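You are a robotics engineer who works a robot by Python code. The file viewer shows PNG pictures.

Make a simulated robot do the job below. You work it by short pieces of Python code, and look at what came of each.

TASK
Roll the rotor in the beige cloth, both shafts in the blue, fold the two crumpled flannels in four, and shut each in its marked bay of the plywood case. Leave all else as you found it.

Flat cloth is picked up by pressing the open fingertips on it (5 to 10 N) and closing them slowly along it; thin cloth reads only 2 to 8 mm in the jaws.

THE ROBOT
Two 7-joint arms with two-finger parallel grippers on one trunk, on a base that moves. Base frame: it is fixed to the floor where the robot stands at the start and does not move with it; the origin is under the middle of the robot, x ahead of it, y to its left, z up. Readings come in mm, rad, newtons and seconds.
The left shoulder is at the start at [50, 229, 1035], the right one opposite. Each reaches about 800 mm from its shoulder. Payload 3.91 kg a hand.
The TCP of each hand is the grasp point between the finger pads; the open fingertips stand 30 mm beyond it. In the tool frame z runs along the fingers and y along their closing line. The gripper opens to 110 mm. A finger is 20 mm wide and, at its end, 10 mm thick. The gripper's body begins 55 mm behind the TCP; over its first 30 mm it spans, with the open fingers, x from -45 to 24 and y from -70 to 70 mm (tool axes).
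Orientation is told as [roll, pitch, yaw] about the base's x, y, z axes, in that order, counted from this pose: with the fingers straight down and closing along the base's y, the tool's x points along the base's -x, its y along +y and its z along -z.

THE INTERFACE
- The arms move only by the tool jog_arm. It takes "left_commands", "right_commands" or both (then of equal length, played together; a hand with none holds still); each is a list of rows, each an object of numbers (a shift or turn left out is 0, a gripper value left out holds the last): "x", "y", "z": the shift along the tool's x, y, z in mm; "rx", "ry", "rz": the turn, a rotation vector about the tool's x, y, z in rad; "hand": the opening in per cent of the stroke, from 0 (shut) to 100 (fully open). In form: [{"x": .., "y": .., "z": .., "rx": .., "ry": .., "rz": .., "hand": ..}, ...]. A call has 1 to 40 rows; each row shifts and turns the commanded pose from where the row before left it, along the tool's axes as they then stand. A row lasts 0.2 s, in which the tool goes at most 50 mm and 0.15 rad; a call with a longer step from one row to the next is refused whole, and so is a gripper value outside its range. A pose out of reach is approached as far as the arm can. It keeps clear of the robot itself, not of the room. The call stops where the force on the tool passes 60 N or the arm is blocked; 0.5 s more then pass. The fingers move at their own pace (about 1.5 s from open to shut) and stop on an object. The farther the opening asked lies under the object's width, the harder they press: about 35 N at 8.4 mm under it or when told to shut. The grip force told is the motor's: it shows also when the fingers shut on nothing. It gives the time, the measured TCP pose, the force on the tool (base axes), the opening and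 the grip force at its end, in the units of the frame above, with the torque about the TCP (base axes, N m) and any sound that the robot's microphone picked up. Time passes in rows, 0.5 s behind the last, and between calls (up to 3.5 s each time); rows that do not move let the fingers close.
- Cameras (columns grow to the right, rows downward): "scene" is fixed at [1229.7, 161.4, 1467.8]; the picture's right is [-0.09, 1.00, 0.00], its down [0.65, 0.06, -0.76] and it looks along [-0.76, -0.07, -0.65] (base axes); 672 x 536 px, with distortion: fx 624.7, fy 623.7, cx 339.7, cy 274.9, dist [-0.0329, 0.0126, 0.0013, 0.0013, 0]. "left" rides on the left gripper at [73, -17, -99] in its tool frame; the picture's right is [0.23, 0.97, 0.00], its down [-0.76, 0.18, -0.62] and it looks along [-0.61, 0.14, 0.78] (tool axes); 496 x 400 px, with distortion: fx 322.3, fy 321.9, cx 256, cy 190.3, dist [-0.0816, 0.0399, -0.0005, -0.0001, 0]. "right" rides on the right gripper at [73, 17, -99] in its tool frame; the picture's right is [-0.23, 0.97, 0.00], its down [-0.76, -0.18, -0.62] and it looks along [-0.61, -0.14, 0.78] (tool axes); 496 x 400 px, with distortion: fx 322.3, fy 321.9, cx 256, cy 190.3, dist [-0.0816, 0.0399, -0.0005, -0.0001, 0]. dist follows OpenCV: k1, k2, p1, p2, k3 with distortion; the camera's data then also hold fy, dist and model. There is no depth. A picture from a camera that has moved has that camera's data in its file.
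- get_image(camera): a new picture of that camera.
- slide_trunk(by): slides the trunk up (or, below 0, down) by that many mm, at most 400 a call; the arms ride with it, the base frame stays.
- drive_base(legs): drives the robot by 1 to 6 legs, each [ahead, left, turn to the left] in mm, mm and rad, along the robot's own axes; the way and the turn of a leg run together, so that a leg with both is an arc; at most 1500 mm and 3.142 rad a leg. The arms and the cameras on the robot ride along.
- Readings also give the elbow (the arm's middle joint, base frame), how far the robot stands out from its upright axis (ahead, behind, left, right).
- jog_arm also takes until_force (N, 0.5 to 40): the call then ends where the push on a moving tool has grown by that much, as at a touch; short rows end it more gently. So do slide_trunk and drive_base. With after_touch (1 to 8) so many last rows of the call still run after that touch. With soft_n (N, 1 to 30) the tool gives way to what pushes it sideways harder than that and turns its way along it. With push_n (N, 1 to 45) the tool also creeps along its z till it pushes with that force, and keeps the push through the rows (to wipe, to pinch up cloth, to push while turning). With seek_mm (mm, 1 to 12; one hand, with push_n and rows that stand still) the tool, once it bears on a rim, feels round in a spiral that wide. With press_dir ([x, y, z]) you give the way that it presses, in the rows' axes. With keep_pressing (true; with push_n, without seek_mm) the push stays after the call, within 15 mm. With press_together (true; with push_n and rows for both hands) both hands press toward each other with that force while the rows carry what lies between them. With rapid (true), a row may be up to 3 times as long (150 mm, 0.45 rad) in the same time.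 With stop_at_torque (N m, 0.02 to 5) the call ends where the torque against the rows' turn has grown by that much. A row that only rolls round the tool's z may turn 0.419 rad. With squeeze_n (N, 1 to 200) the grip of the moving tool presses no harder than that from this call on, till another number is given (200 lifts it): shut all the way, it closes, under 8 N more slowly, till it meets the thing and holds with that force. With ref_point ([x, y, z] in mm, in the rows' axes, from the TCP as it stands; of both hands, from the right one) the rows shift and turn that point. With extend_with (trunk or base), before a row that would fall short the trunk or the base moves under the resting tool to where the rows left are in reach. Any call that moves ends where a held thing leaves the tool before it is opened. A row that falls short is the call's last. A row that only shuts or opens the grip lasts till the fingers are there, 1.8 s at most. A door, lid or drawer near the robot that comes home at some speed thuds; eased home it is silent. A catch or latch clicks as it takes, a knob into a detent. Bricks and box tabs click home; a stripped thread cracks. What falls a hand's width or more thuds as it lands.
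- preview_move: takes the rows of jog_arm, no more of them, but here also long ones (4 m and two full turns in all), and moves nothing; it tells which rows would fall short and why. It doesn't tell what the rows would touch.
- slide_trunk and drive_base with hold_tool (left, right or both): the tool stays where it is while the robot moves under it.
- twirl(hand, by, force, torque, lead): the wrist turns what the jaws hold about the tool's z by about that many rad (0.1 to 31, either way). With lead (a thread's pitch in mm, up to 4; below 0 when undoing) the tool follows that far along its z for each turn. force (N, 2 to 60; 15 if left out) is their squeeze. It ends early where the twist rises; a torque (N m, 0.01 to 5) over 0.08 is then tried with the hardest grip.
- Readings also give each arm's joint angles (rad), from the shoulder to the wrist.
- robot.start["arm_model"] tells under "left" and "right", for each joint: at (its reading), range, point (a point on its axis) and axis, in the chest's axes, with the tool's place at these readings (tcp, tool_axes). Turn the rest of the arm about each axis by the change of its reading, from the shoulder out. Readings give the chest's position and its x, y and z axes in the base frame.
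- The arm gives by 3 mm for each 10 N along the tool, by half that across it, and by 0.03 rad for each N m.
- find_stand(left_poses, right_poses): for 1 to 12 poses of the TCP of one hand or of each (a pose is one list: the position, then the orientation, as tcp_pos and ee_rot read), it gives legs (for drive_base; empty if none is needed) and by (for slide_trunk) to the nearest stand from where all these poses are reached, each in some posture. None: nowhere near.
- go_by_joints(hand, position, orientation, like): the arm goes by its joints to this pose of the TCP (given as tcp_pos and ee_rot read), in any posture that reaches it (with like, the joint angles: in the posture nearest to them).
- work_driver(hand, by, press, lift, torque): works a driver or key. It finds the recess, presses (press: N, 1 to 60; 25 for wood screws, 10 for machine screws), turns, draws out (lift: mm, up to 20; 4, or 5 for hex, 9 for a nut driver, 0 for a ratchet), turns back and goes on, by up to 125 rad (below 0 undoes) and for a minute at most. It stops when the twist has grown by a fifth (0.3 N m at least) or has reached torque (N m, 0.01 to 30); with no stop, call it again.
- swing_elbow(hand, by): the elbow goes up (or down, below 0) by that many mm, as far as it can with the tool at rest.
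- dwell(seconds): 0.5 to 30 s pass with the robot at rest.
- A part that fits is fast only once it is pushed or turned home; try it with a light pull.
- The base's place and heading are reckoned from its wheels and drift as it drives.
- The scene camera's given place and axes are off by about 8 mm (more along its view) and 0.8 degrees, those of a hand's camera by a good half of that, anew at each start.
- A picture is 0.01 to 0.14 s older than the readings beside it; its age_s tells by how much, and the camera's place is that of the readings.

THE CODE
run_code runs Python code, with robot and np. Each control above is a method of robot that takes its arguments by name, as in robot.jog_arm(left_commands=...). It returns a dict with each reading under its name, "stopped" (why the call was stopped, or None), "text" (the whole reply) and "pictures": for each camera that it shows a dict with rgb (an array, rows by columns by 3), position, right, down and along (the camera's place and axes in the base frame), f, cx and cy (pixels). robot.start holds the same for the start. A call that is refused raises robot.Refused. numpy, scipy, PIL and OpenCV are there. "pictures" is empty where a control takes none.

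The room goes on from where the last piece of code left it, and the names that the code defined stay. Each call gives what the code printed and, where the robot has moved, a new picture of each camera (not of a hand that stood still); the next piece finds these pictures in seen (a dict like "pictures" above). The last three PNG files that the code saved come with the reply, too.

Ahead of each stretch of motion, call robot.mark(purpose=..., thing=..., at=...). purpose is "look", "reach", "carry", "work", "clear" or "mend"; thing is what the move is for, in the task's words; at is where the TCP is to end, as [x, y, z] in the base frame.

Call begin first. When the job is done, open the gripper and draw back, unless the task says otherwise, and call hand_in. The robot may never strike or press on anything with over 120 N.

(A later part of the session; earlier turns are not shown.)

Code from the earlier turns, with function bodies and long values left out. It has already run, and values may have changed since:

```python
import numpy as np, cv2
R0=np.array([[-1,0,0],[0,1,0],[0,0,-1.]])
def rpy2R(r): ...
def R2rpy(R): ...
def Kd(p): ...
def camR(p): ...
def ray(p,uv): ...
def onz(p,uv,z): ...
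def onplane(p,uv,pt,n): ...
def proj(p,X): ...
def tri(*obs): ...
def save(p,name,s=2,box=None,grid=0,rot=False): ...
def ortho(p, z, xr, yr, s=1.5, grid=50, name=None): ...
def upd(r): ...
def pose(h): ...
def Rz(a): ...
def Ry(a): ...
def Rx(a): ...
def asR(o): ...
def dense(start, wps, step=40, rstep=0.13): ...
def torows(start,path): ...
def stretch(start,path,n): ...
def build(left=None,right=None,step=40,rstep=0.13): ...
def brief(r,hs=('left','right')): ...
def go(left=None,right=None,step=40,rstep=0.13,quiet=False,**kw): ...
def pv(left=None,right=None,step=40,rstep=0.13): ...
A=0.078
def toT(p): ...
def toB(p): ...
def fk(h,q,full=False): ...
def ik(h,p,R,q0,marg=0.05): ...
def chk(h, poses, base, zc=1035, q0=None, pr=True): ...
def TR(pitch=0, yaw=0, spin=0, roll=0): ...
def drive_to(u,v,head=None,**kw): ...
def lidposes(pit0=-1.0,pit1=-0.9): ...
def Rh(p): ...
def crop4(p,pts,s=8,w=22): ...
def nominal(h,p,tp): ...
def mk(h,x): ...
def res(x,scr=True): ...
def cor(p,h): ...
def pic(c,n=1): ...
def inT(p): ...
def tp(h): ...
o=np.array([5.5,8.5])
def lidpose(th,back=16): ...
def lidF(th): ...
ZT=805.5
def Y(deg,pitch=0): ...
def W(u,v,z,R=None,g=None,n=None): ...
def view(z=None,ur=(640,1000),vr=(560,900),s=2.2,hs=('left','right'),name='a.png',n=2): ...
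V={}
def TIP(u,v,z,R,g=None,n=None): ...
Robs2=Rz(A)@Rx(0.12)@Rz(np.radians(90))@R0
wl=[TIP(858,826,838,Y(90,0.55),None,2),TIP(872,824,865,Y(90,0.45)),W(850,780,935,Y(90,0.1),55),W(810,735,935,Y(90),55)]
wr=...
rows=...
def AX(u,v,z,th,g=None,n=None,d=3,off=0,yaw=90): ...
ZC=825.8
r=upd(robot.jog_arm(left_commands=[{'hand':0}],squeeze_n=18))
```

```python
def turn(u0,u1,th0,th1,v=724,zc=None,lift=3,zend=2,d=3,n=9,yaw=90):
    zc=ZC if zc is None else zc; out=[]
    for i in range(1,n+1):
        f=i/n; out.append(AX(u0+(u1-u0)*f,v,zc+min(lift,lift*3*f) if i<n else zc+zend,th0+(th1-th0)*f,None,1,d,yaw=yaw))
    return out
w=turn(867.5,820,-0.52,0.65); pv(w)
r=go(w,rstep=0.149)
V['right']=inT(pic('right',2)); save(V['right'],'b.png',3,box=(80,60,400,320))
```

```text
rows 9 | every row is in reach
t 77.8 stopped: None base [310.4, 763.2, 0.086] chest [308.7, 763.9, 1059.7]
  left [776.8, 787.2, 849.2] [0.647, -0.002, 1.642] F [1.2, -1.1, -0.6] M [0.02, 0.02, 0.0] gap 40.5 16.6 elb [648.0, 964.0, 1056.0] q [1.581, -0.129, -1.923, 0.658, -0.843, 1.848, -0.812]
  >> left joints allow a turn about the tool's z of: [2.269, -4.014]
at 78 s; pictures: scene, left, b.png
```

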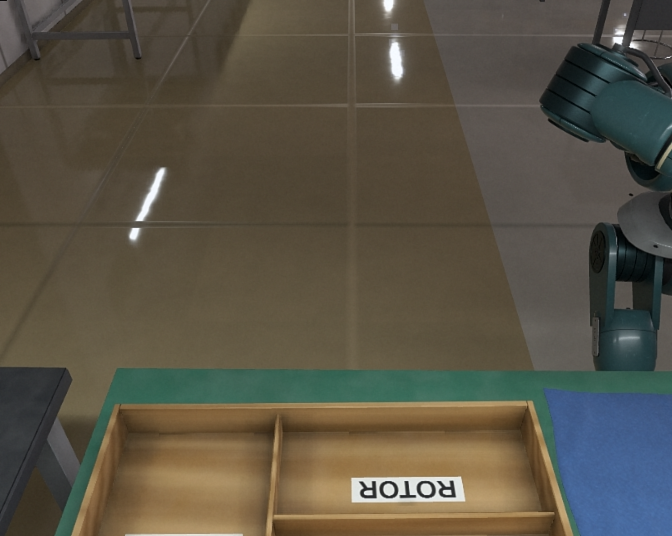

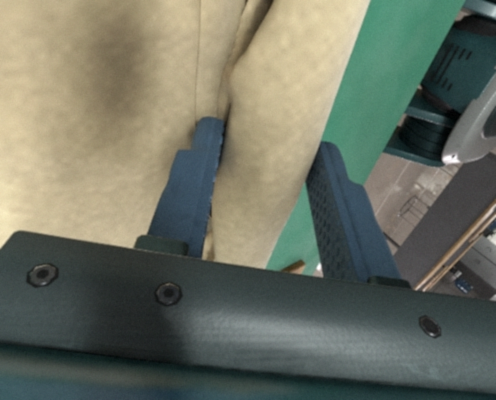

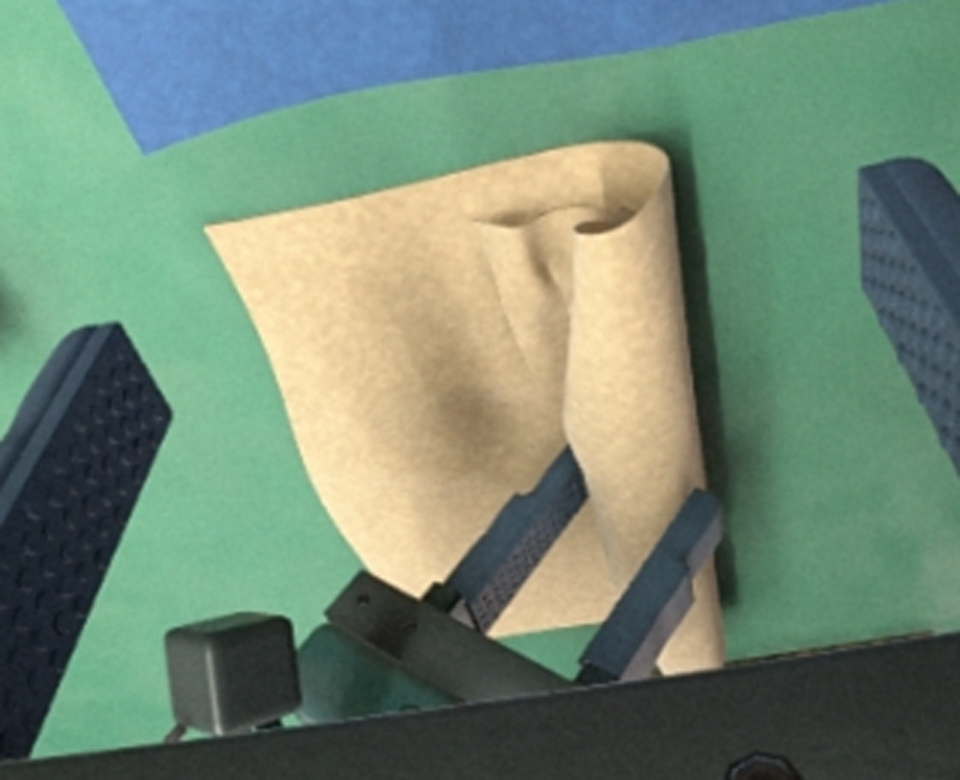

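```python
def regrip(u,th1,th0,g=48,v=724,zc=None,d=3,yaw=90,back=14):
    zc=ZC if zc is None else zc
    w=[AX(u,v,zc+2,th1,g,2,d,off=-2.5,yaw=yaw),AX(u,v,zc+2,th1-0.05,g,1,d-back*0.6,off=-2,yaw=yaw)]
    n=int(np.ceil((th1-0.05-th0-0.03)/0.145))
    for i in range(1,n+1):
        f=i/n; w.append(AX(u,v,zc+2*(1-f),th1-0.05+(th0+0.03-th1+0.05)*f,g,1,d-back*(1 if i<n else 0.6),off=-2+4*f,yaw=yaw))
    w.append(AX(u,v,zc,th0,g,2,d,off=2,yaw=yaw))
    return w
w=regrip(820,0.65,-0.58); pv(w,rstep=0.149)
r=go(w,rstep=0.149)
r=upd(robot.jog_arm(left_commands=[{'hand':0}],squeeze_n=18)); brief(r,['left'])
if 38<r['left_finger_gap']<47:
    r=go(turn(821,812,-0.58,0.68),rstep=0.149)
V['right']=inT(pic('right',2)); save(V['right'],'b.png',3,box=(80,60,400,320))
```

```text
rows 13 | every row is in reach
t 80.7 stopped: None base [310.4, 763.2, 0.086] chest [308.7, 763.9, 1060.4]
  left [747.3, 784.7, 849.8] [-0.578, -0.002, 1.651] F [-0.7, -0.1, 0.3] M [-0.01, 0.02, -0.01] gap 52.7 0.7 elb [611.0, 996.9, 1211.0] q [2.119, -0.021, -2.246, 1.936, -1.881, 0.96, 0.49]
  >> left joints allow a turn about the tool's z of: [3.491, -3.316]
t 81.9 stopped: None base [310.4, 763.2, 0.086] chest [308.7, 763.9, 1060.4]
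  left [747.7, 784.9, 849.5] [-0.574, -0.002, 1.651] F [-0.9, -0.1, 0.3] M [-0.01, 0.05, 0.0] gap 40.5 15.7 elb [611.0, 996.9, 1211.0] q [2.117, -0.019, -2.246, 1.932, -1.878, 0.958, 0.487]
  >> left_mean force: [-0.92, -0.16, 0.16]
  >> right_mean force: [0.2, -0.57, 0.05]
  >> left joints allow a turn about the tool's z of: [3.491, -3.316]
t 84.2 stopped: None base [310.4, 763.2, 0.086] chest [308.7, 763.9, 1060.4]
  left [769.9, 786.2, 849.5] [0.672, 0.005, 1.653] F [1.4, -0.3, -0.5] M [-0.01, -0.03, 0.02] gap 40.5 15.9 elb [649.2, 969.3, 1060.1] q [1.592, -0.112, -1.953, 0.7, -0.789, 1.831, -0.794]
  >> left joints allow a turn about the tool's z of: [2.269, -4.014]
at 84 s; pictures: scene, left, b.png
```

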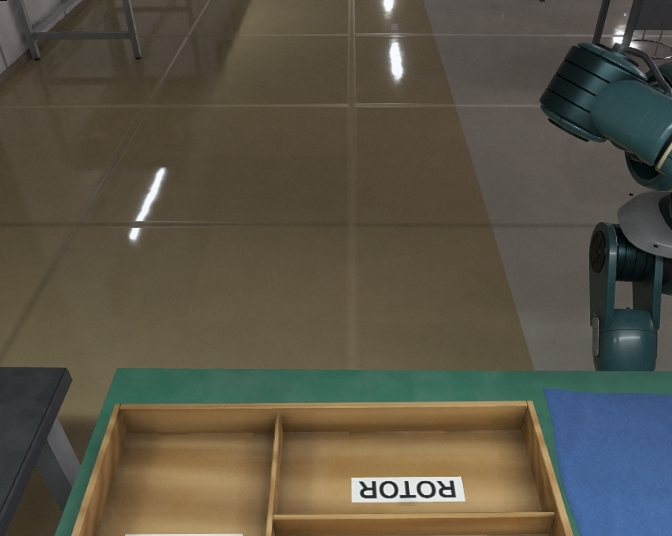

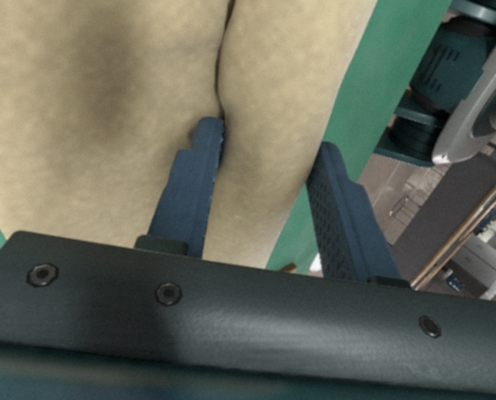

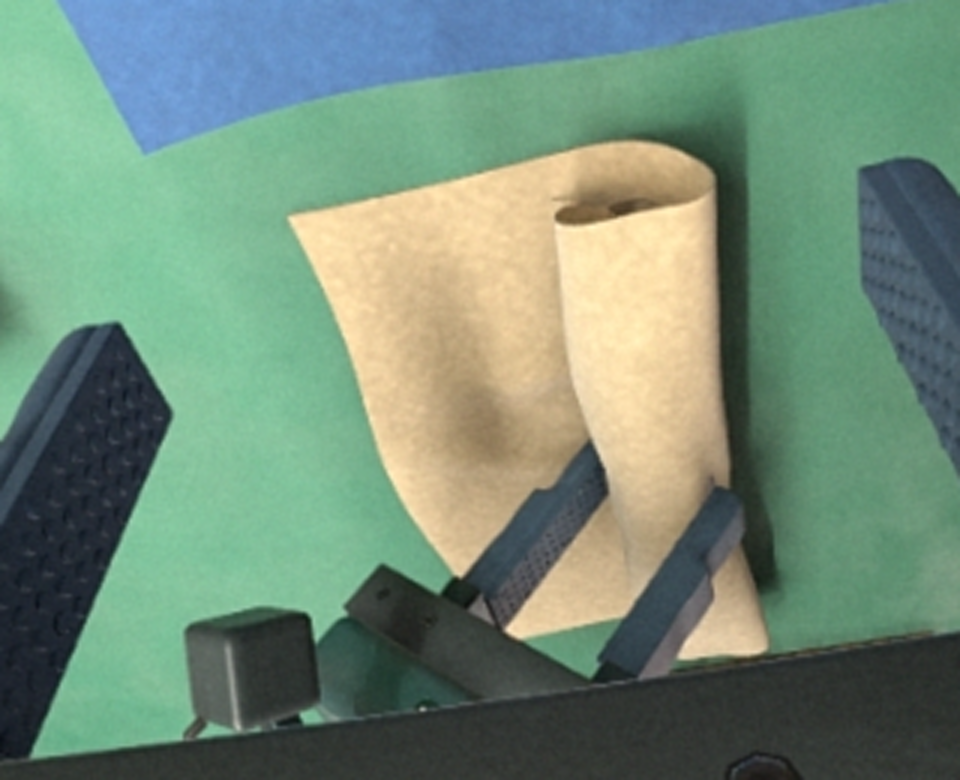

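```python
print(onz(V['right'],(176,132),ZT))
def stroke(u,u1,g,zc,th1=0.68,th0=-0.6,gr=(38,50)):
    r=go(regrip(u,th1,th0,g=g,zc=zc),rstep=0.149,quiet=True); F0=r['left_ft_force']
    if r['stopped'] or np.linalg.norm(F0)>15: brief(r); return False
    r=upd(robot.jog_arm(left_commands=[{'hand':0}],squeeze_n=18)); gap=r['left_finger_gap']; F1=r['left_ft_force']
    if not gr[0]<gap<gr[1]: brief(r); return False
    r=go(turn(u+1,u1,th0,th1,zc=zc),rstep=0.149,quiet=True); print('F',F0,F1,r['left_ft_force'],'gap',gap,r['left_finger_gap'],r['stopped']); return not r['stopped']
ok=stroke(812,812,49,826.3)
V['right']=inT(pic('right',2)); save(V['right'],'a.png',3,box=(80,60,400,320))
if ok: ok=stroke(812,812,50,826.8)
V['right']=inT(pic('right',2)); save(V['right'],'b.png',3,box=(80,60,400,320))
```

```text
[900.994 597.471 805.5  ]
F [-0.7, 0.0, 0.6] [-1.3, -0.2, 0.6] [1.1, 0.2, 1.0] gap 41.5 41.1 None
F [-1.1, 0.1, 2.0] [-0.8, -0.2, 0.4] [1.4, 0.0, 0.0] gap 41.1 40.8 None
at 98 s; pictures: scene, a.png, b.png
```

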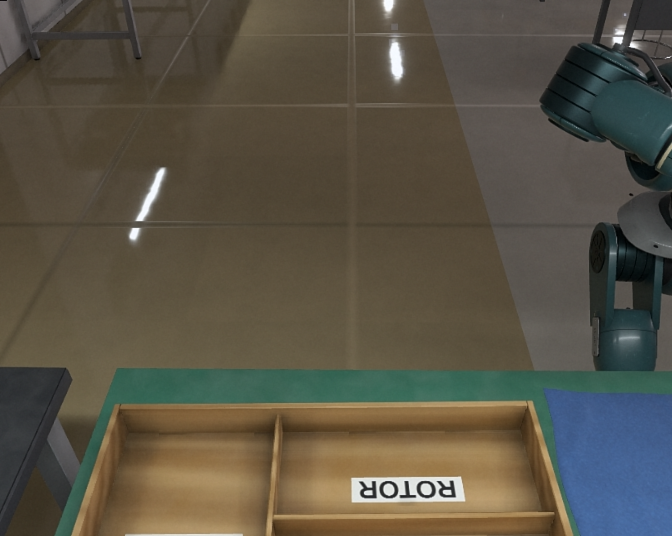

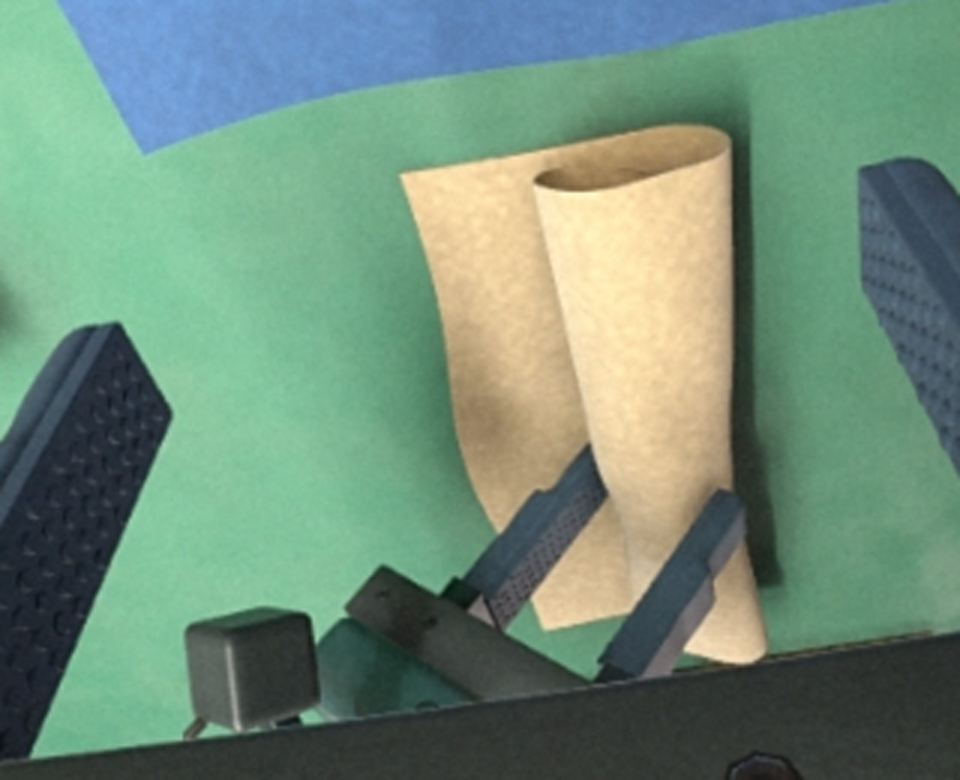

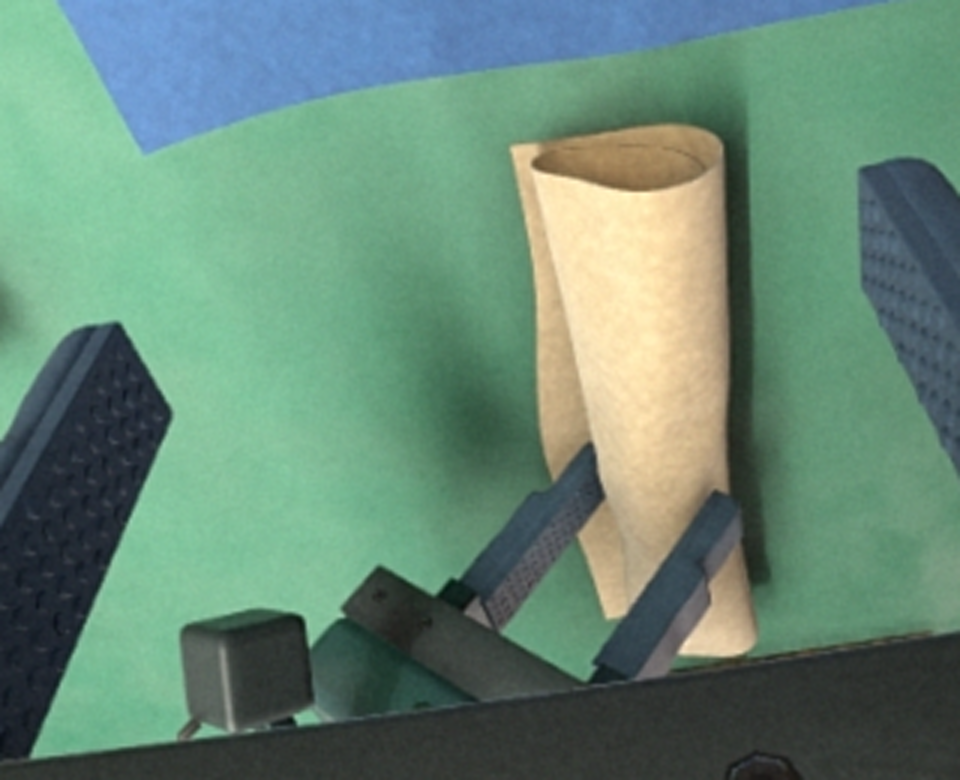

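```python
ok=stroke(812,812,50,826.8,th0=-0.6)
if ok:
    robot.mark(purpose='clear',thing='rotor rolled in the beige cloth',at=list(map(float,toB([770,900,960]))))
    r=go([AX(812,724,828.8,0.68,50,2,off=-2.5),AX(812,724,828.8,0.6,50,2,d=-25,off=-2),W(830,760,930,Y(90,0.25),50),W(790,900,970,Y(90),35)])
view(z=826,ur=(720,920),vr=(560,900)); save(V['right'],'b.png',3,box=(80,60,400,320))
```

```text
F [-0.1, -0.3, 0.4] [-0.4, 0.0, 0.2] [1.7, -0.2, 1.1] gap 41.1 40.5 None
t 107.2 stopped: None base [310.4, 763.2, 0.086] chest [309.0, 763.7, 1060.4]
  left [717.6, 957.5, 969.9] [-0.002, -0.007, 1.647] F [0.2, -0.1, 0.1] M [0.01, 0.02, 0.0] gap 37.4 0.0 elb [531.1, 1185.9, 1215.0] q [2.251, 0.648, -2.1, 1.878, -1.086, 1.36, -0.545]
  >> left joints allow a turn about the tool's z of: [2.443, -3.84]
at 107 s; pictures: scene, left, a.png, b.png
```

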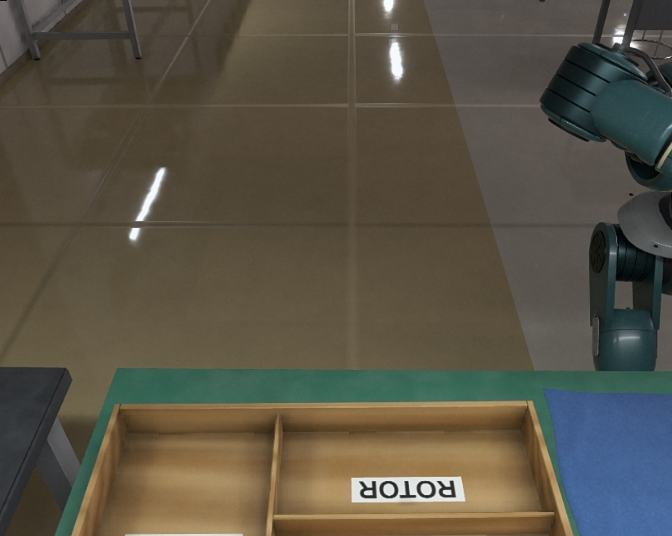

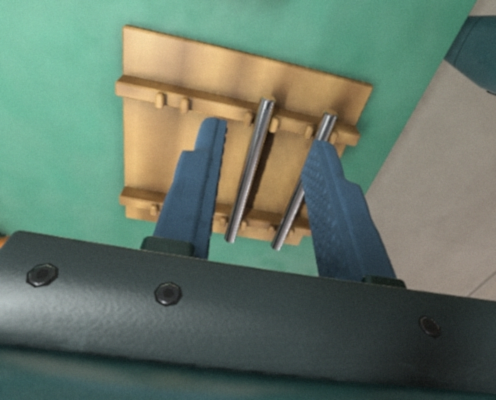

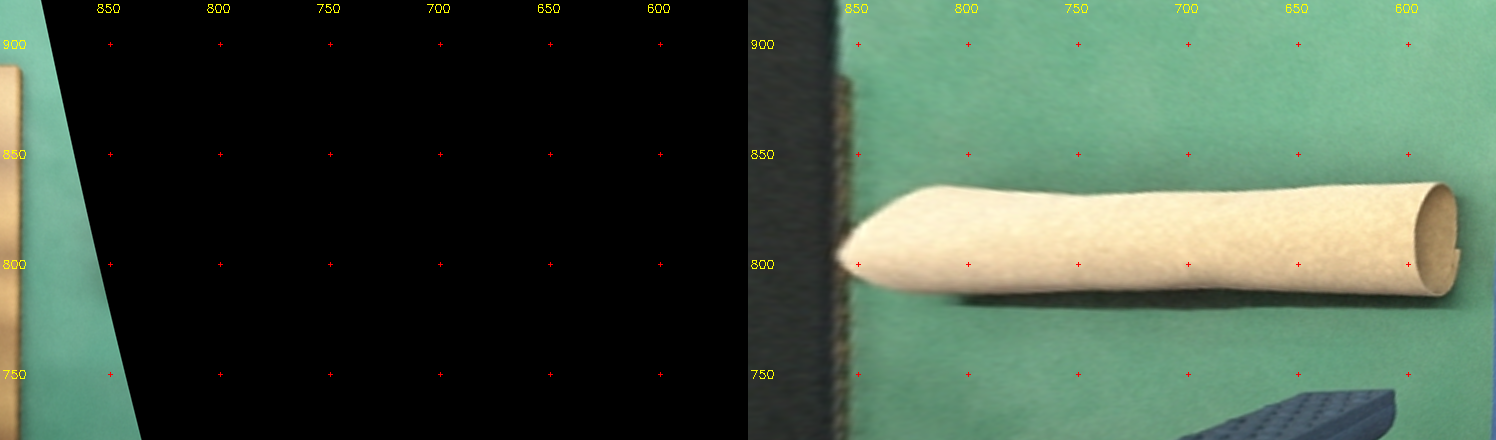

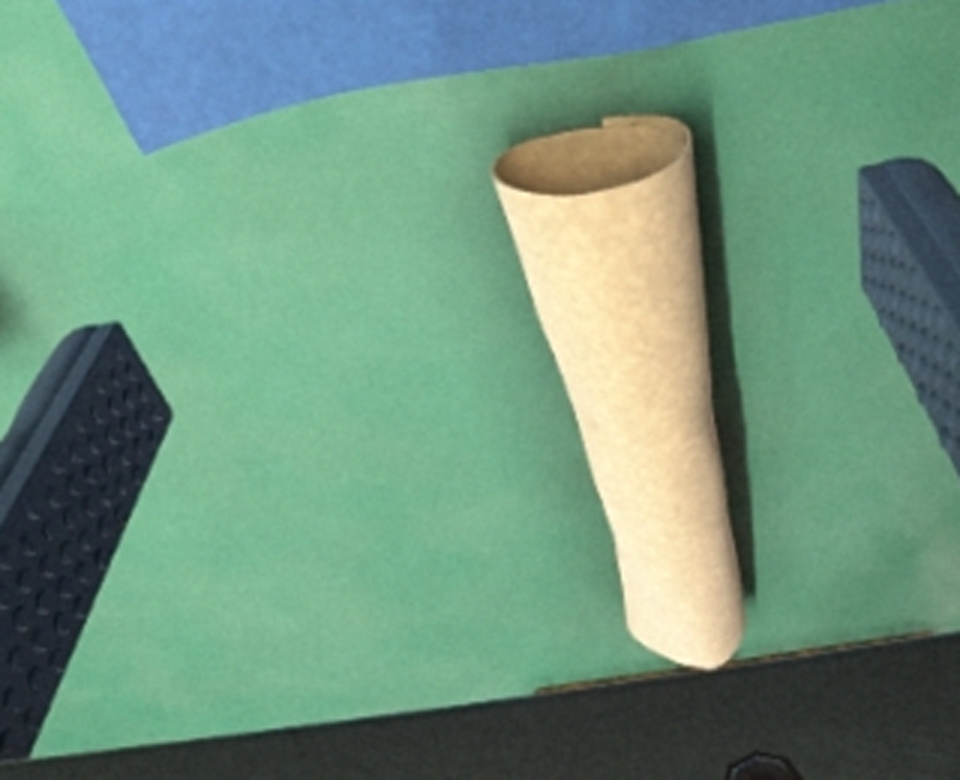

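```python
robot.mark(purpose='reach',thing='rotor rolled in the beige cloth',at=list(map(float,toB([811,723,846]))))
wr=[W(815,690,930,Y(90),54),W(811,722,890,Y(90),54),W(811,723,846,None,None,3)]
pv(right=wr)
r=go(right=wr)
r=upd(robot.jog_arm(right_commands=[{'hand':0}],squeeze_n=35)); brief(r,['right'])
```

```text
rows 9 | every row is in reach
t 109.5 stopped: None base [310.4, 763.2, 0.086] chest [308.7, 763.9, 1060.7]
  right [752.7, 783.9, 845.4] [0.004, 0.002, 1.646] F [0.8, -0.2, 0.6] M [0.04, 0.1, 0.0] gap 58.8 0.1 elb [665.0, 535.0, 1178.0] q [1.997, 0.147, -2.19, 1.623, -1.108, 1.049, 2.794]
  >> right joints allow a turn about the tool's z of: [0.524, -5.76]
t 110.9 stopped: None base [310.4, 763.2, 0.086] chest [308.8, 763.9, 1060.6]
  right [753.0, 783.8, 845.9] [0.004, 0.002, 1.646] F [0.8, -0.2, 0.3] M [0.04, 0.07, 0.0] gap 41.5 34.7 elb [665.0, 535.0, 1178.0] q [1.998, 0.147, -2.19, 1.623, -1.108, 1.051, 2.794]
  >> left_mean force: [0.05, -0.07, 0.1]
  >> right_mean force: [0.93, -0.19, 0.32]
  >> right joints allow a turn about the tool's z of: [0.524, -5.76]
at 111 s; pictures: scene, right
```

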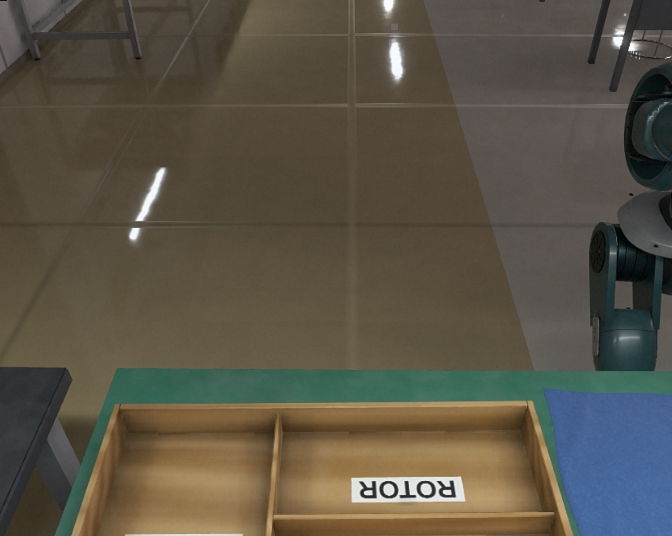

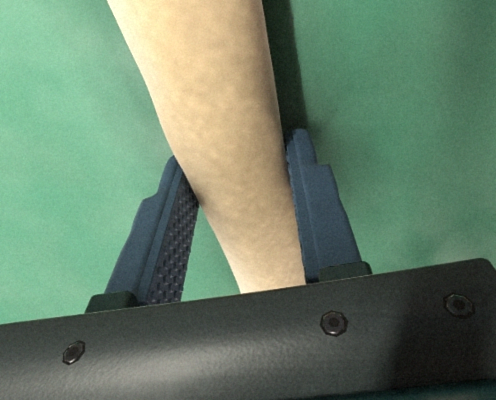

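```python
Lv=V['left']; print([onz(Lv,uv,838).round(1) for uv in ((268,101),(230,241),(330,115),(277,248))])
robot.mark(purpose='carry',thing='rolled rotor to the ROTOR bay',at=list(map(float,toB([815,135,855]))))
wr=[W(811,723,865,Y(90),None,2),W(815,710,920),W(830,640,960),W(840,400,970)]
wl=[W(781,980,940,Y(90),30),W(781,998,895,Y(90),28)]
pv(wl,wr)
r=go(wl,wr)
view(z=838,ur=(700,880),vr=(900,1100),s=3,hs=('left',))
```

```text
[array([779.4, 918.3, 838. ]), array([ 780. , 1076.6,  838. ]), array([730. , 918.3, 838. ]), array([ 729.1, 1076. ,  838. ])]
rows 14 | every row is in reach
t 114.8 stopped: None base [310.4, 763.2, 0.086] chest [309.0, 763.7, 1059.9]
  left [701.5, 1055.9, 895.2] [-0.003, 0.0, 1.65] F [0.1, -0.2, 0.0] M [0.02, 0.01, 0.0] gap 30.3 0.1 elb [485.0, 1255.8, 1148.8] q [2.121, 0.972, -2.162, 1.986, -1.344, 1.34, -0.677]
  right [805.0, 464.4, 969.5] [-0.005, -0.003, 1.65] F [0.4, -0.4, -5.4] M [0.08, 0.06, 0.0] gap 41.5 35.3 elb [550.1, 303.0, 1163.1] q [2.225, 0.995, -2.15, 1.648, -1.234, 1.532, 2.122]
  >> left joints allow a turn about the tool's z of: [2.269, -3.665]
  >> right joints allow a turn about the tool's z of: [0.873, -5.061]
at 115 s; pictures: scene, right, left, a.png
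```

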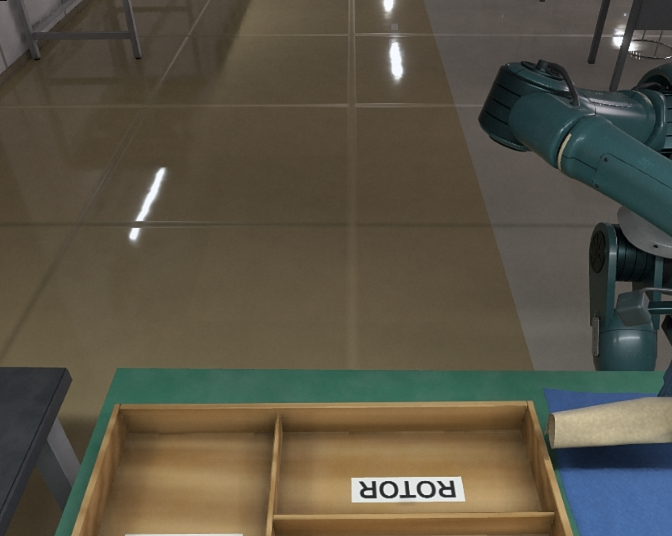

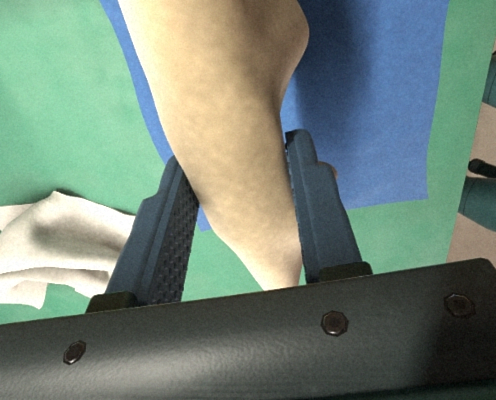

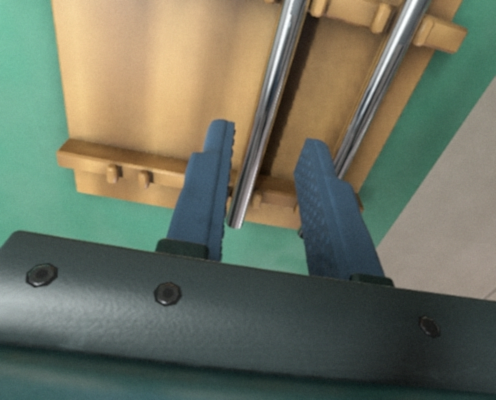

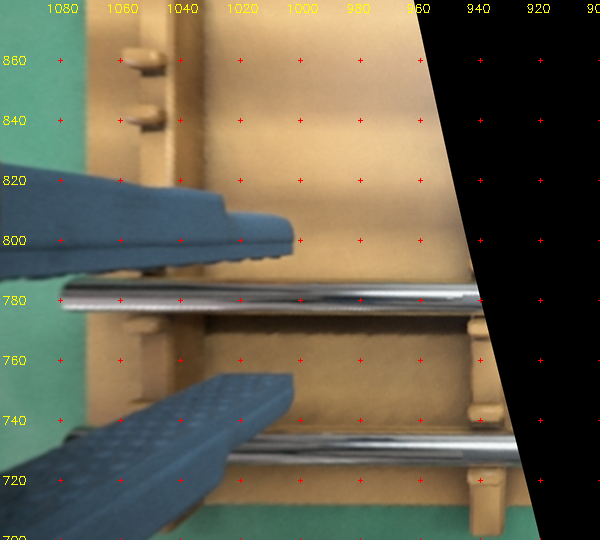

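```python
print(tri((Lv,(230,241.5)),(V['left'],(236,226))))
robot.mark(purpose='reach',thing='first shaft',at=list(map(float,toB([781,998,864]))))
r=go([W(781,998,864,Y(90),None,3)],quiet=True)
r=upd(robot.jog_arm(left_commands=[{'hand':0}],squeeze_n=20)); brief(r,['left'])
if 8<r['left_finger_gap']<13:
    robot.mark(purpose='carry',thing='first shaft to the blue cloth',at=list(map(float,toB([791,449,837]))))
    r=go([W(781,998,880,Y(90),None,2),W(783,980,915),W(790,860,930)])
```

```text
(array([ 779.7, 1078.3,  837.1]), [0.1, 0.1])
t 117.5 stopped: None base [310.4, 763.2, 0.086] chest [309.3, 763.7, 1060.3]
  left [701.1, 1055.9, 864.3] [0.0, -0.003, 1.644] F [2.5, 0.9, 0.4] M [0.01, -0.05, -0.01] gap 11.2 16.5 elb [492.2, 1257.0, 1132.0] q [2.023, 0.976, -2.147, 1.988, -1.419, 1.3, -0.661]
  >> left_mean force: [1.17, 0.29, 0.27]
  >> right_mean force: [0.43, -0.35, -5.15]
  >> left joints allow a turn about the tool's z of: [2.269, -3.665]
t 119.5 stopped: None base [310.3, 763.2, 0.086] chest [309.1, 763.8, 1060.4]
  left [721.3, 919.1, 931.3] [0.01, 0.007, 1.651] F [0.0, 0.0, -1.5] M [0.0, 0.01, 0.01] gap 11.2 20.4 elb [566.9, 1171.2, 1179.1] q [2.056, 0.583, -1.969, 1.866, -1.203, 1.353, -0.415]
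  >> left joints allow a turn about the tool's z of: [2.618, -3.665]
at 120 s; pictures: scene, left
```

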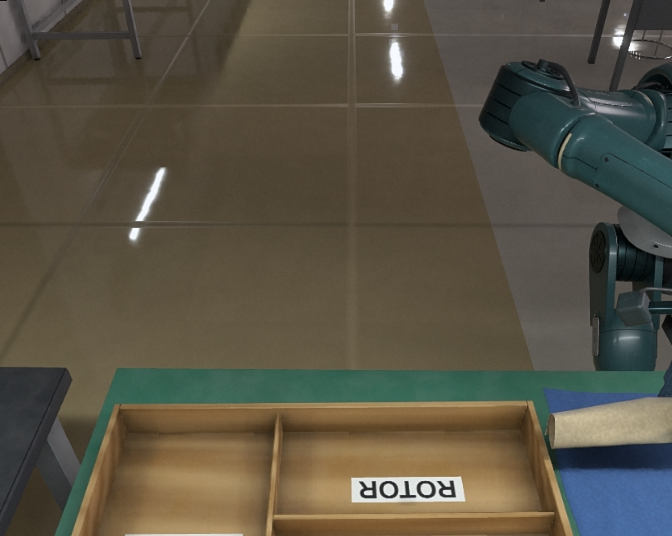

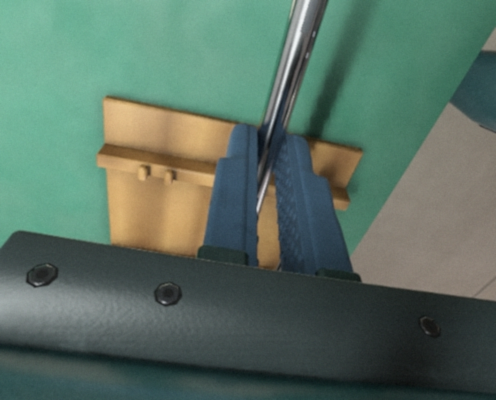

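```python
robot.mark(purpose='carry',thing='rolled rotor to the ROTOR bay',at=list(map(float,toB([815,135,855]))))
r=drive_to(368,470)
print(tp('left'),tp('right'))
Sx=pic('scene',2); save(Sx,'b.png',2,box=(0,250,672,536),grid=20)
V['right']=inT(pic('right',2)); ortho(V['right'],860,(700,1050),(0,400),s=2.5,name='a.png');
```

```text
t 122.3 stopped: None base [327.8, 498.1, 0.078] chest [328.4, 497.2, 1060.4]
  left [740.9, 649.7, 930.7] [0.011, 0.005, 1.644] F [0.0, -0.4, -1.4] M [0.04, 0.0, 0.0] gap 11.2 20.5 elb [589.0, 903.9, 1179.3] q [2.056, 0.585, -1.97, 1.869, -1.203, 1.351, -0.412]
  right [822.3, 194.4, 969.0] [-0.005, -0.005, 1.641] F [0.2, -0.3, -5.2] M [0.06, 0.04, 0.01] gap 41.5 34.9 elb [565.9, 35.0, 1162.8] q [2.224, 0.995, -2.15, 1.646, -1.234, 1.531, 2.121]
base T [365.6 471.    0. ] stands [530.0, 300.0, 450.0, 550.0]
[789.273 589.993 930.7  ] [834.948 129.735 969.   ]
at 123 s; pictures: scene, right, left, b.png, a.png
```

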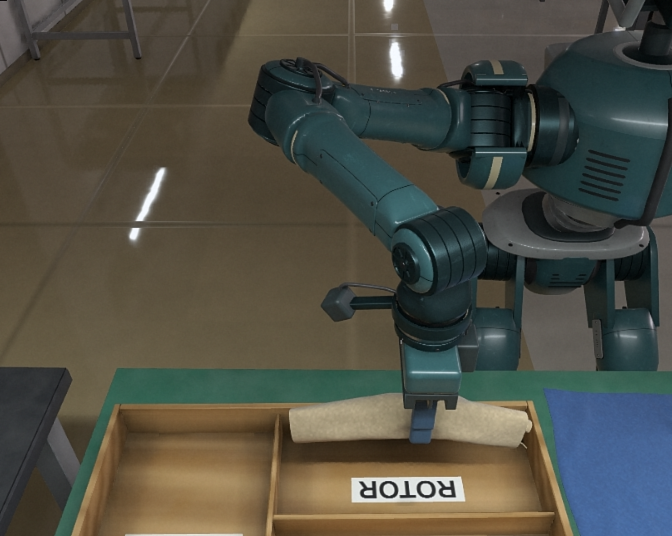

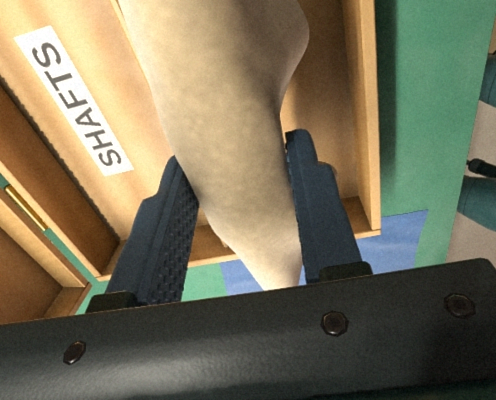

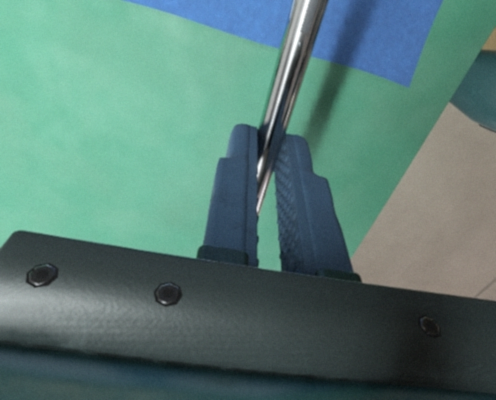

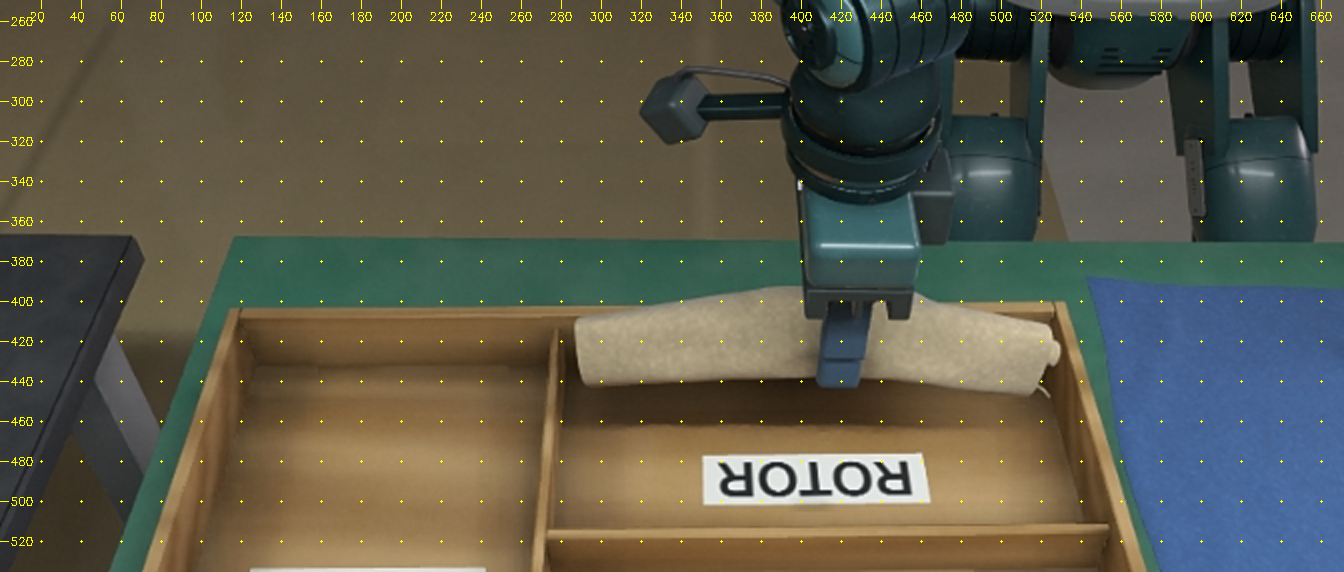

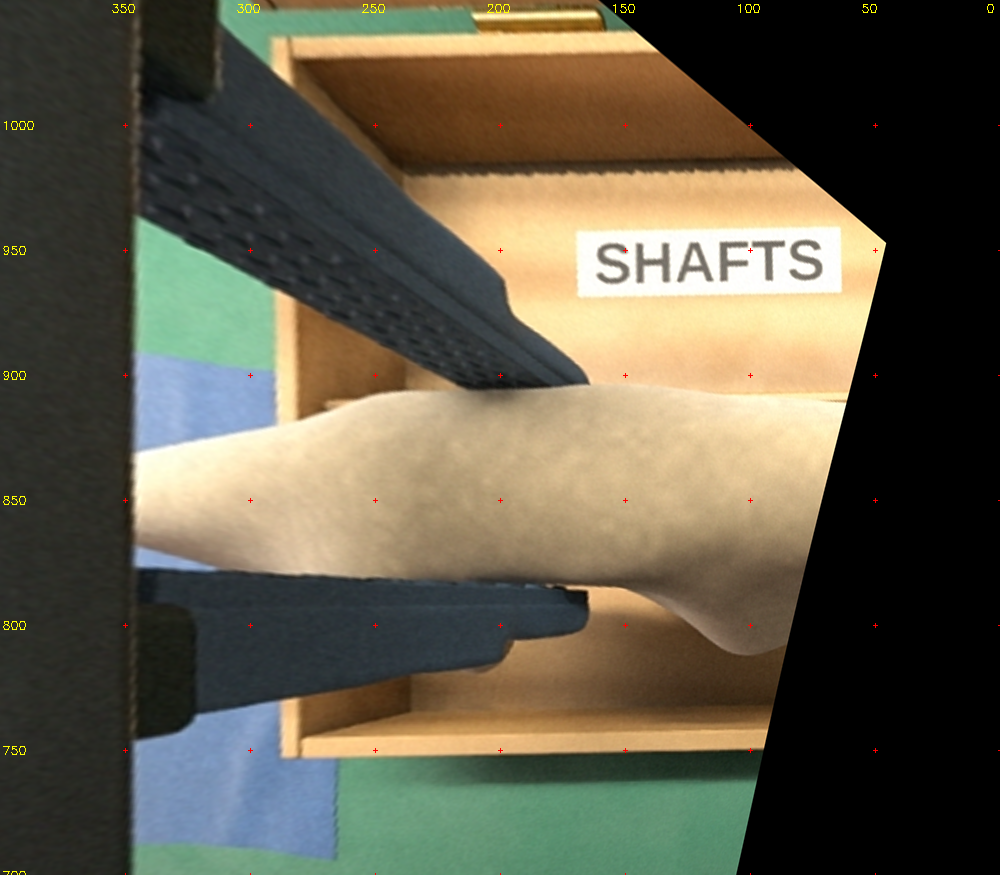

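```python
V['left']=inT(pic('left')); print(onz(V['left'],(409,85),ZT), onz(inT(Sx),np.array((543,388))-o,ZT))
wr=[W(840,144,930,Y(90)),W(840,145,890),W(835,145,876),W(824,145,866),W(817,145,861)]
wl=[W(791,480,900,Y(90)),W(791,450,865),W(791,450,844,None,None,2)]
r=go(wl,wr,step=30)
r=go(right=[W(816,145,845,Y(90),None,8)],until_force=4); print(tp('right'))
```

```text
[682.597 572.047 805.5  ] [677.911 326.866 805.5  ]
t 125.3 stopped: None base [327.7, 498.6, 0.078] chest [328.0, 498.2, 1060.6]
  left [753.4, 511.4, 843.9] [-0.002, 0.0, 1.646] F [0.3, -0.2, -1.4] M [0.03, 0.03, 0.0] gap 11.2 21.3 elb [657.0, 776.9, 1139.0] q [1.854, 0.134, -1.988, 1.616, -1.292, 1.196, -0.201]
  right [803.1, 207.8, 861.3] [0.003, -0.002, 1.648] F [0.5, -0.5, -4.9] M [0.1, 0.08, 0.0] gap 41.1 35.0 elb [573.1, 27.0, 1120.9] q [1.997, 1.047, -2.152, 1.785, -1.403, 1.328, 2.227]
  >> left joints allow a turn about the tool's z of: [2.793, -3.665]
  >> right joints allow a turn about the tool's z of: [0.698, -5.236]
t 126.8 stopped: stopped in row 5 (right hand): the force on the tool changed by as much as was asked; the commanded pose now lies on the row's line, as far along as the tool got base [327.7, 498.6, 0.078] chest [327.9, 498.3, 1060.6]
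  right [803.1, 207.9, 857.7] [0.003, -0.002, 1.648] F [0.1, -0.3, -3.4] M [0.05, 0.05, -0.01] gap 41.1 34.4 elb [574.1, 27.2, 1119.0] q [1.986, 1.045, -2.152, 1.785, -1.41, 1.321, 2.229]
  >> right joints allow a turn about the tool's z of: [0.698, -5.236]
  >> stopped in row 5 (right hand): the force on the tool changed by as much as was asked; the commanded pose now lies on the row's line, as far along as the tool got
[816.858 144.69  857.7  ]
at 127 s; pictures: scene, right, left
```

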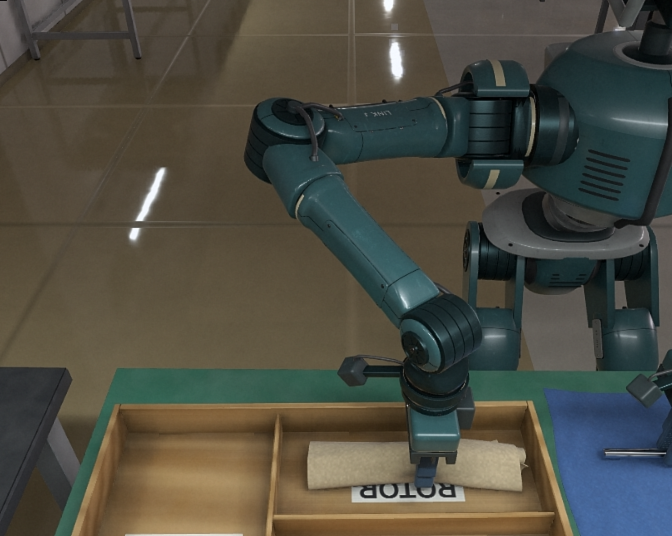

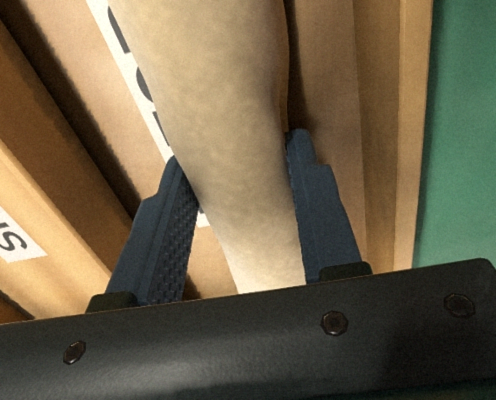

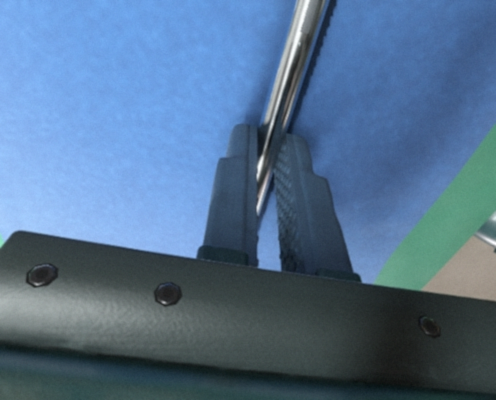

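```python
robot.mark(purpose='carry',thing='first shaft onto the blue cloth',at=list(map(float,toB([791,450,837]))))
r=go([W(791,450,833,Y(90),None,7)],until_force=2.5); print(tp('left'))
zl=tp('left')[2]
r=upd(robot.jog_arm(left_commands=[{'hand':16}],right_commands=[{'hand':48}]))
robot.mark(purpose='reach',thing='second shaft',at=list(map(float,toB([730,998,864]))))
wl=[W(791,450,860,Y(90),None,2),W(785,480,900),W(740,900,930,None,28),W(730,985,915),W(730,998,895)]
wr=[W(817,145,880,Y(90),None,2),W(815,150,930),W(800,240,980,Robs2,100),W(800,270,970,Robs2)]
pv(wl,wr); r=go(wl,wr,step=45)
view(z=838,ur=(680,820),vr=(900,1100),s=3,hs=('left',))
V['right']=inT(pic('right',2)); ortho(V['right'],811,(640,1000),(250,650),s=2,name='b.png');
```

```text
t 128.4 stopped: stopped in row 6 (left hand): the force on the tool changed by as much as was asked; the commanded pose now lies on the row's line, as far along as the tool got base [327.7, 498.6, 0.078] chest [327.9, 498.2, 1060.6]
  left [753.2, 510.8, 839.0] [-0.002, 0.0, 1.646] F [0.2, 0.0, -1.4] M [0.0, 0.03, 0.0] gap 11.2 20.5 elb [658.0, 775.2, 1136.1] q [1.843, 0.129, -1.991, 1.614, -1.299, 1.189, -0.197]
  >> left joints allow a turn about the tool's z of: [2.793, -3.665]
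  >> stopped in row 6 (left hand): the force on the tool changed by as much as was asked; the commanded pose now lies on the row's line, as far along as the tool got
[790.712 450.557 839.   ]
rows 19 | every row is in reach
t 133.6 stopped: None base [327.7, 498.6, 0.078] chest [327.6, 498.4, 1061.1]
  left [649.9, 1051.6, 895.1] [-0.002, 0.002, 1.647] F [0.4, -0.1, -0.1] M [0.01, 0.05, 0.0] gap 30.9 0.0 elb [350.0, 1041.0, 1058.9] q [2.128, 1.595, -2.04, 1.7, -1.571, 1.655, -1.463]
  right [776.0, 331.9, 969.7] [0.002, -0.119, 1.648] F [0.2, -0.5, 0.1] M [0.07, 0.02, 0.02] gap 110.2 0.0 elb [600.0, 66.8, 1169.9] q [2.129, 0.853, -1.969, 1.861, -1.145, 1.415, 2.485]
  >> left joints allow a turn about the tool's z of: [1.396, -4.363]
  >> right joints allow a turn about the tool's z of: [0.524, -5.585]
at 134 s; pictures: scene, right, left, a.png, b.png
```

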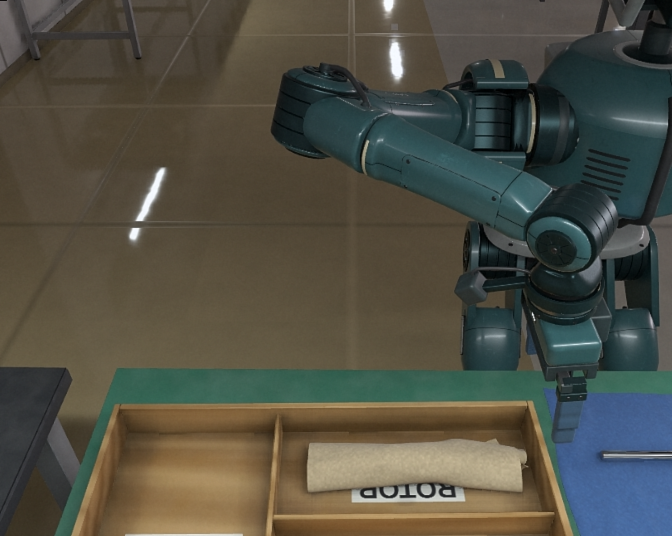

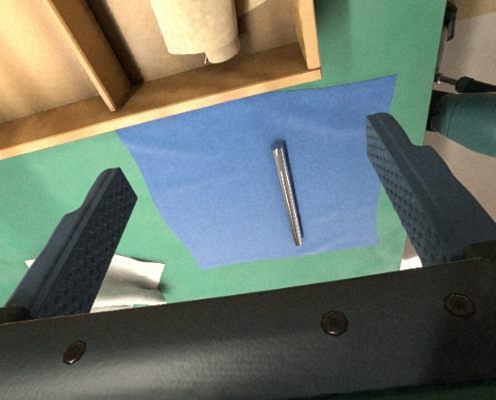

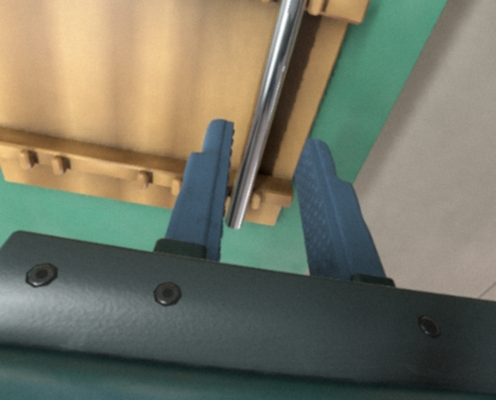

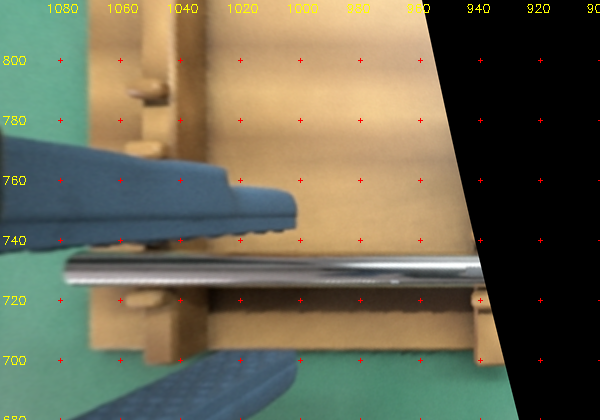

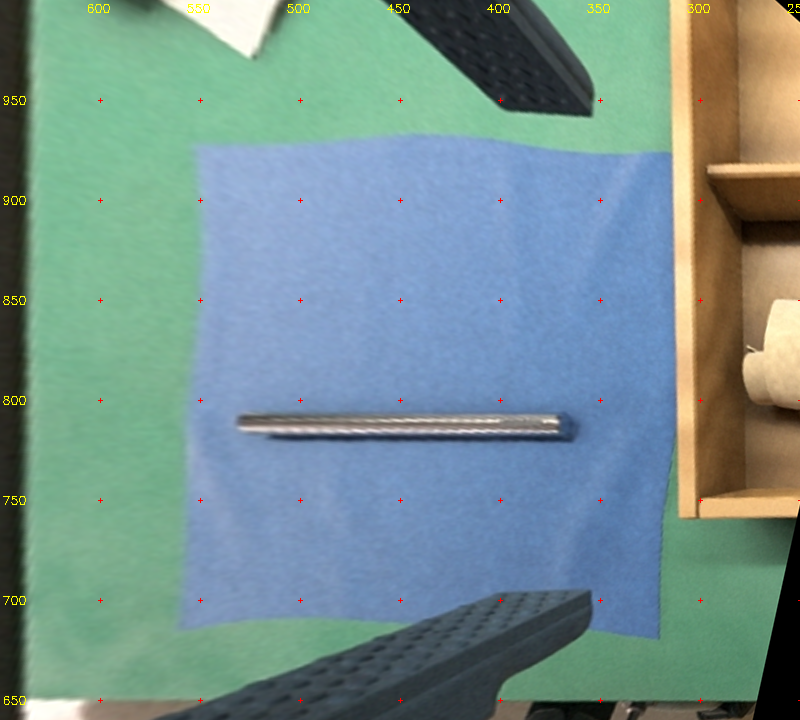

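```python
r=go([W(730.5,998,864,Y(90),None,3)],quiet=True)
r=upd(robot.jog_arm(left_commands=[{'hand':0}],squeeze_n=20)); brief(r,['left'])
if 8<r['left_finger_gap']<13:
    robot.mark(purpose='carry',thing='second shaft onto the blue cloth',at=list(map(float,toB([765,450,838]))))
    r=go([W(730.5,998,880,Y(90),None,2),W(732,980,915),W(745,860,925),W(763,480,895),W(765,450,865),W(765,450,844,None,None,2)],step=45)
    r=go([W(765,450,833,Y(90),None,7)],until_force=2.5); print(tp('left'))
V['right']=inT(pic('right',2)); save(V['right'],'b.png',3,box=(140,60,420,300))
```

```text
t 136.7 stopped: None base [327.7, 498.6, 0.078] chest [327.8, 498.5, 1061.1]
  left [650.4, 1052.1, 864.0] [0.005, 0.002, 1.653] F [2.6, 0.5, 0.1] M [0.04, -0.09, 0.01] gap 11.2 17.6 elb [350.8, 1041.0, 1058.1] q [2.059, 1.592, -2.073, 1.695, -1.58, 1.562, -1.459]
  >> left_mean force: [0.54, -0.03, 0.03]
  >> right_mean force: [0.19, -0.38, -0.06]
  >> left joints allow a turn about the tool's z of: [1.396, -4.363]
t 140.7 stopped: None base [327.7, 498.6, 0.078] chest [327.7, 498.5, 1061.4]
  left [726.3, 508.1, 841.4] [-0.003, -0.004, 1.651] F [0.3, -0.1, -1.3] M [0.02, 0.03, 0.0] gap 11.2 18.2 elb [658.0, 782.0, 1133.9] q [1.831, 0.152, -1.95, 1.716, -1.354, 1.211, -0.091]
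  >> left joints allow a turn about the tool's z of: [2.793, -3.665]
t 142.3 stopped: stopped in row 6 (left hand): the force on the tool changed by as much as was asked; the commanded pose now lies on the row's line, as far along as the tool got base [327.7, 498.6, 0.078] chest [327.6, 498.5, 1061.3]
  left [727.0, 507.8, 838.4] [-0.004, 0.0, 1.651] F [0.0, 0.0, 0.5] M [-0.04, -0.01, 0.0] gap 11.2 17.9 elb [658.0, 782.1, 1132.0] q [1.824, 0.152, -1.953, 1.712, -1.36, 1.206, -0.093]
  >> left joints allow a turn about the tool's z of: [2.793, -3.665]
  >> stopped in row 6 (left hand): the force on the tool changed by as much as was asked; the commanded pose now lies on the row's line, as far along as the tool got
[764.358 449.608 838.4  ]
at 142 s; pictures: scene, left, b.png
```

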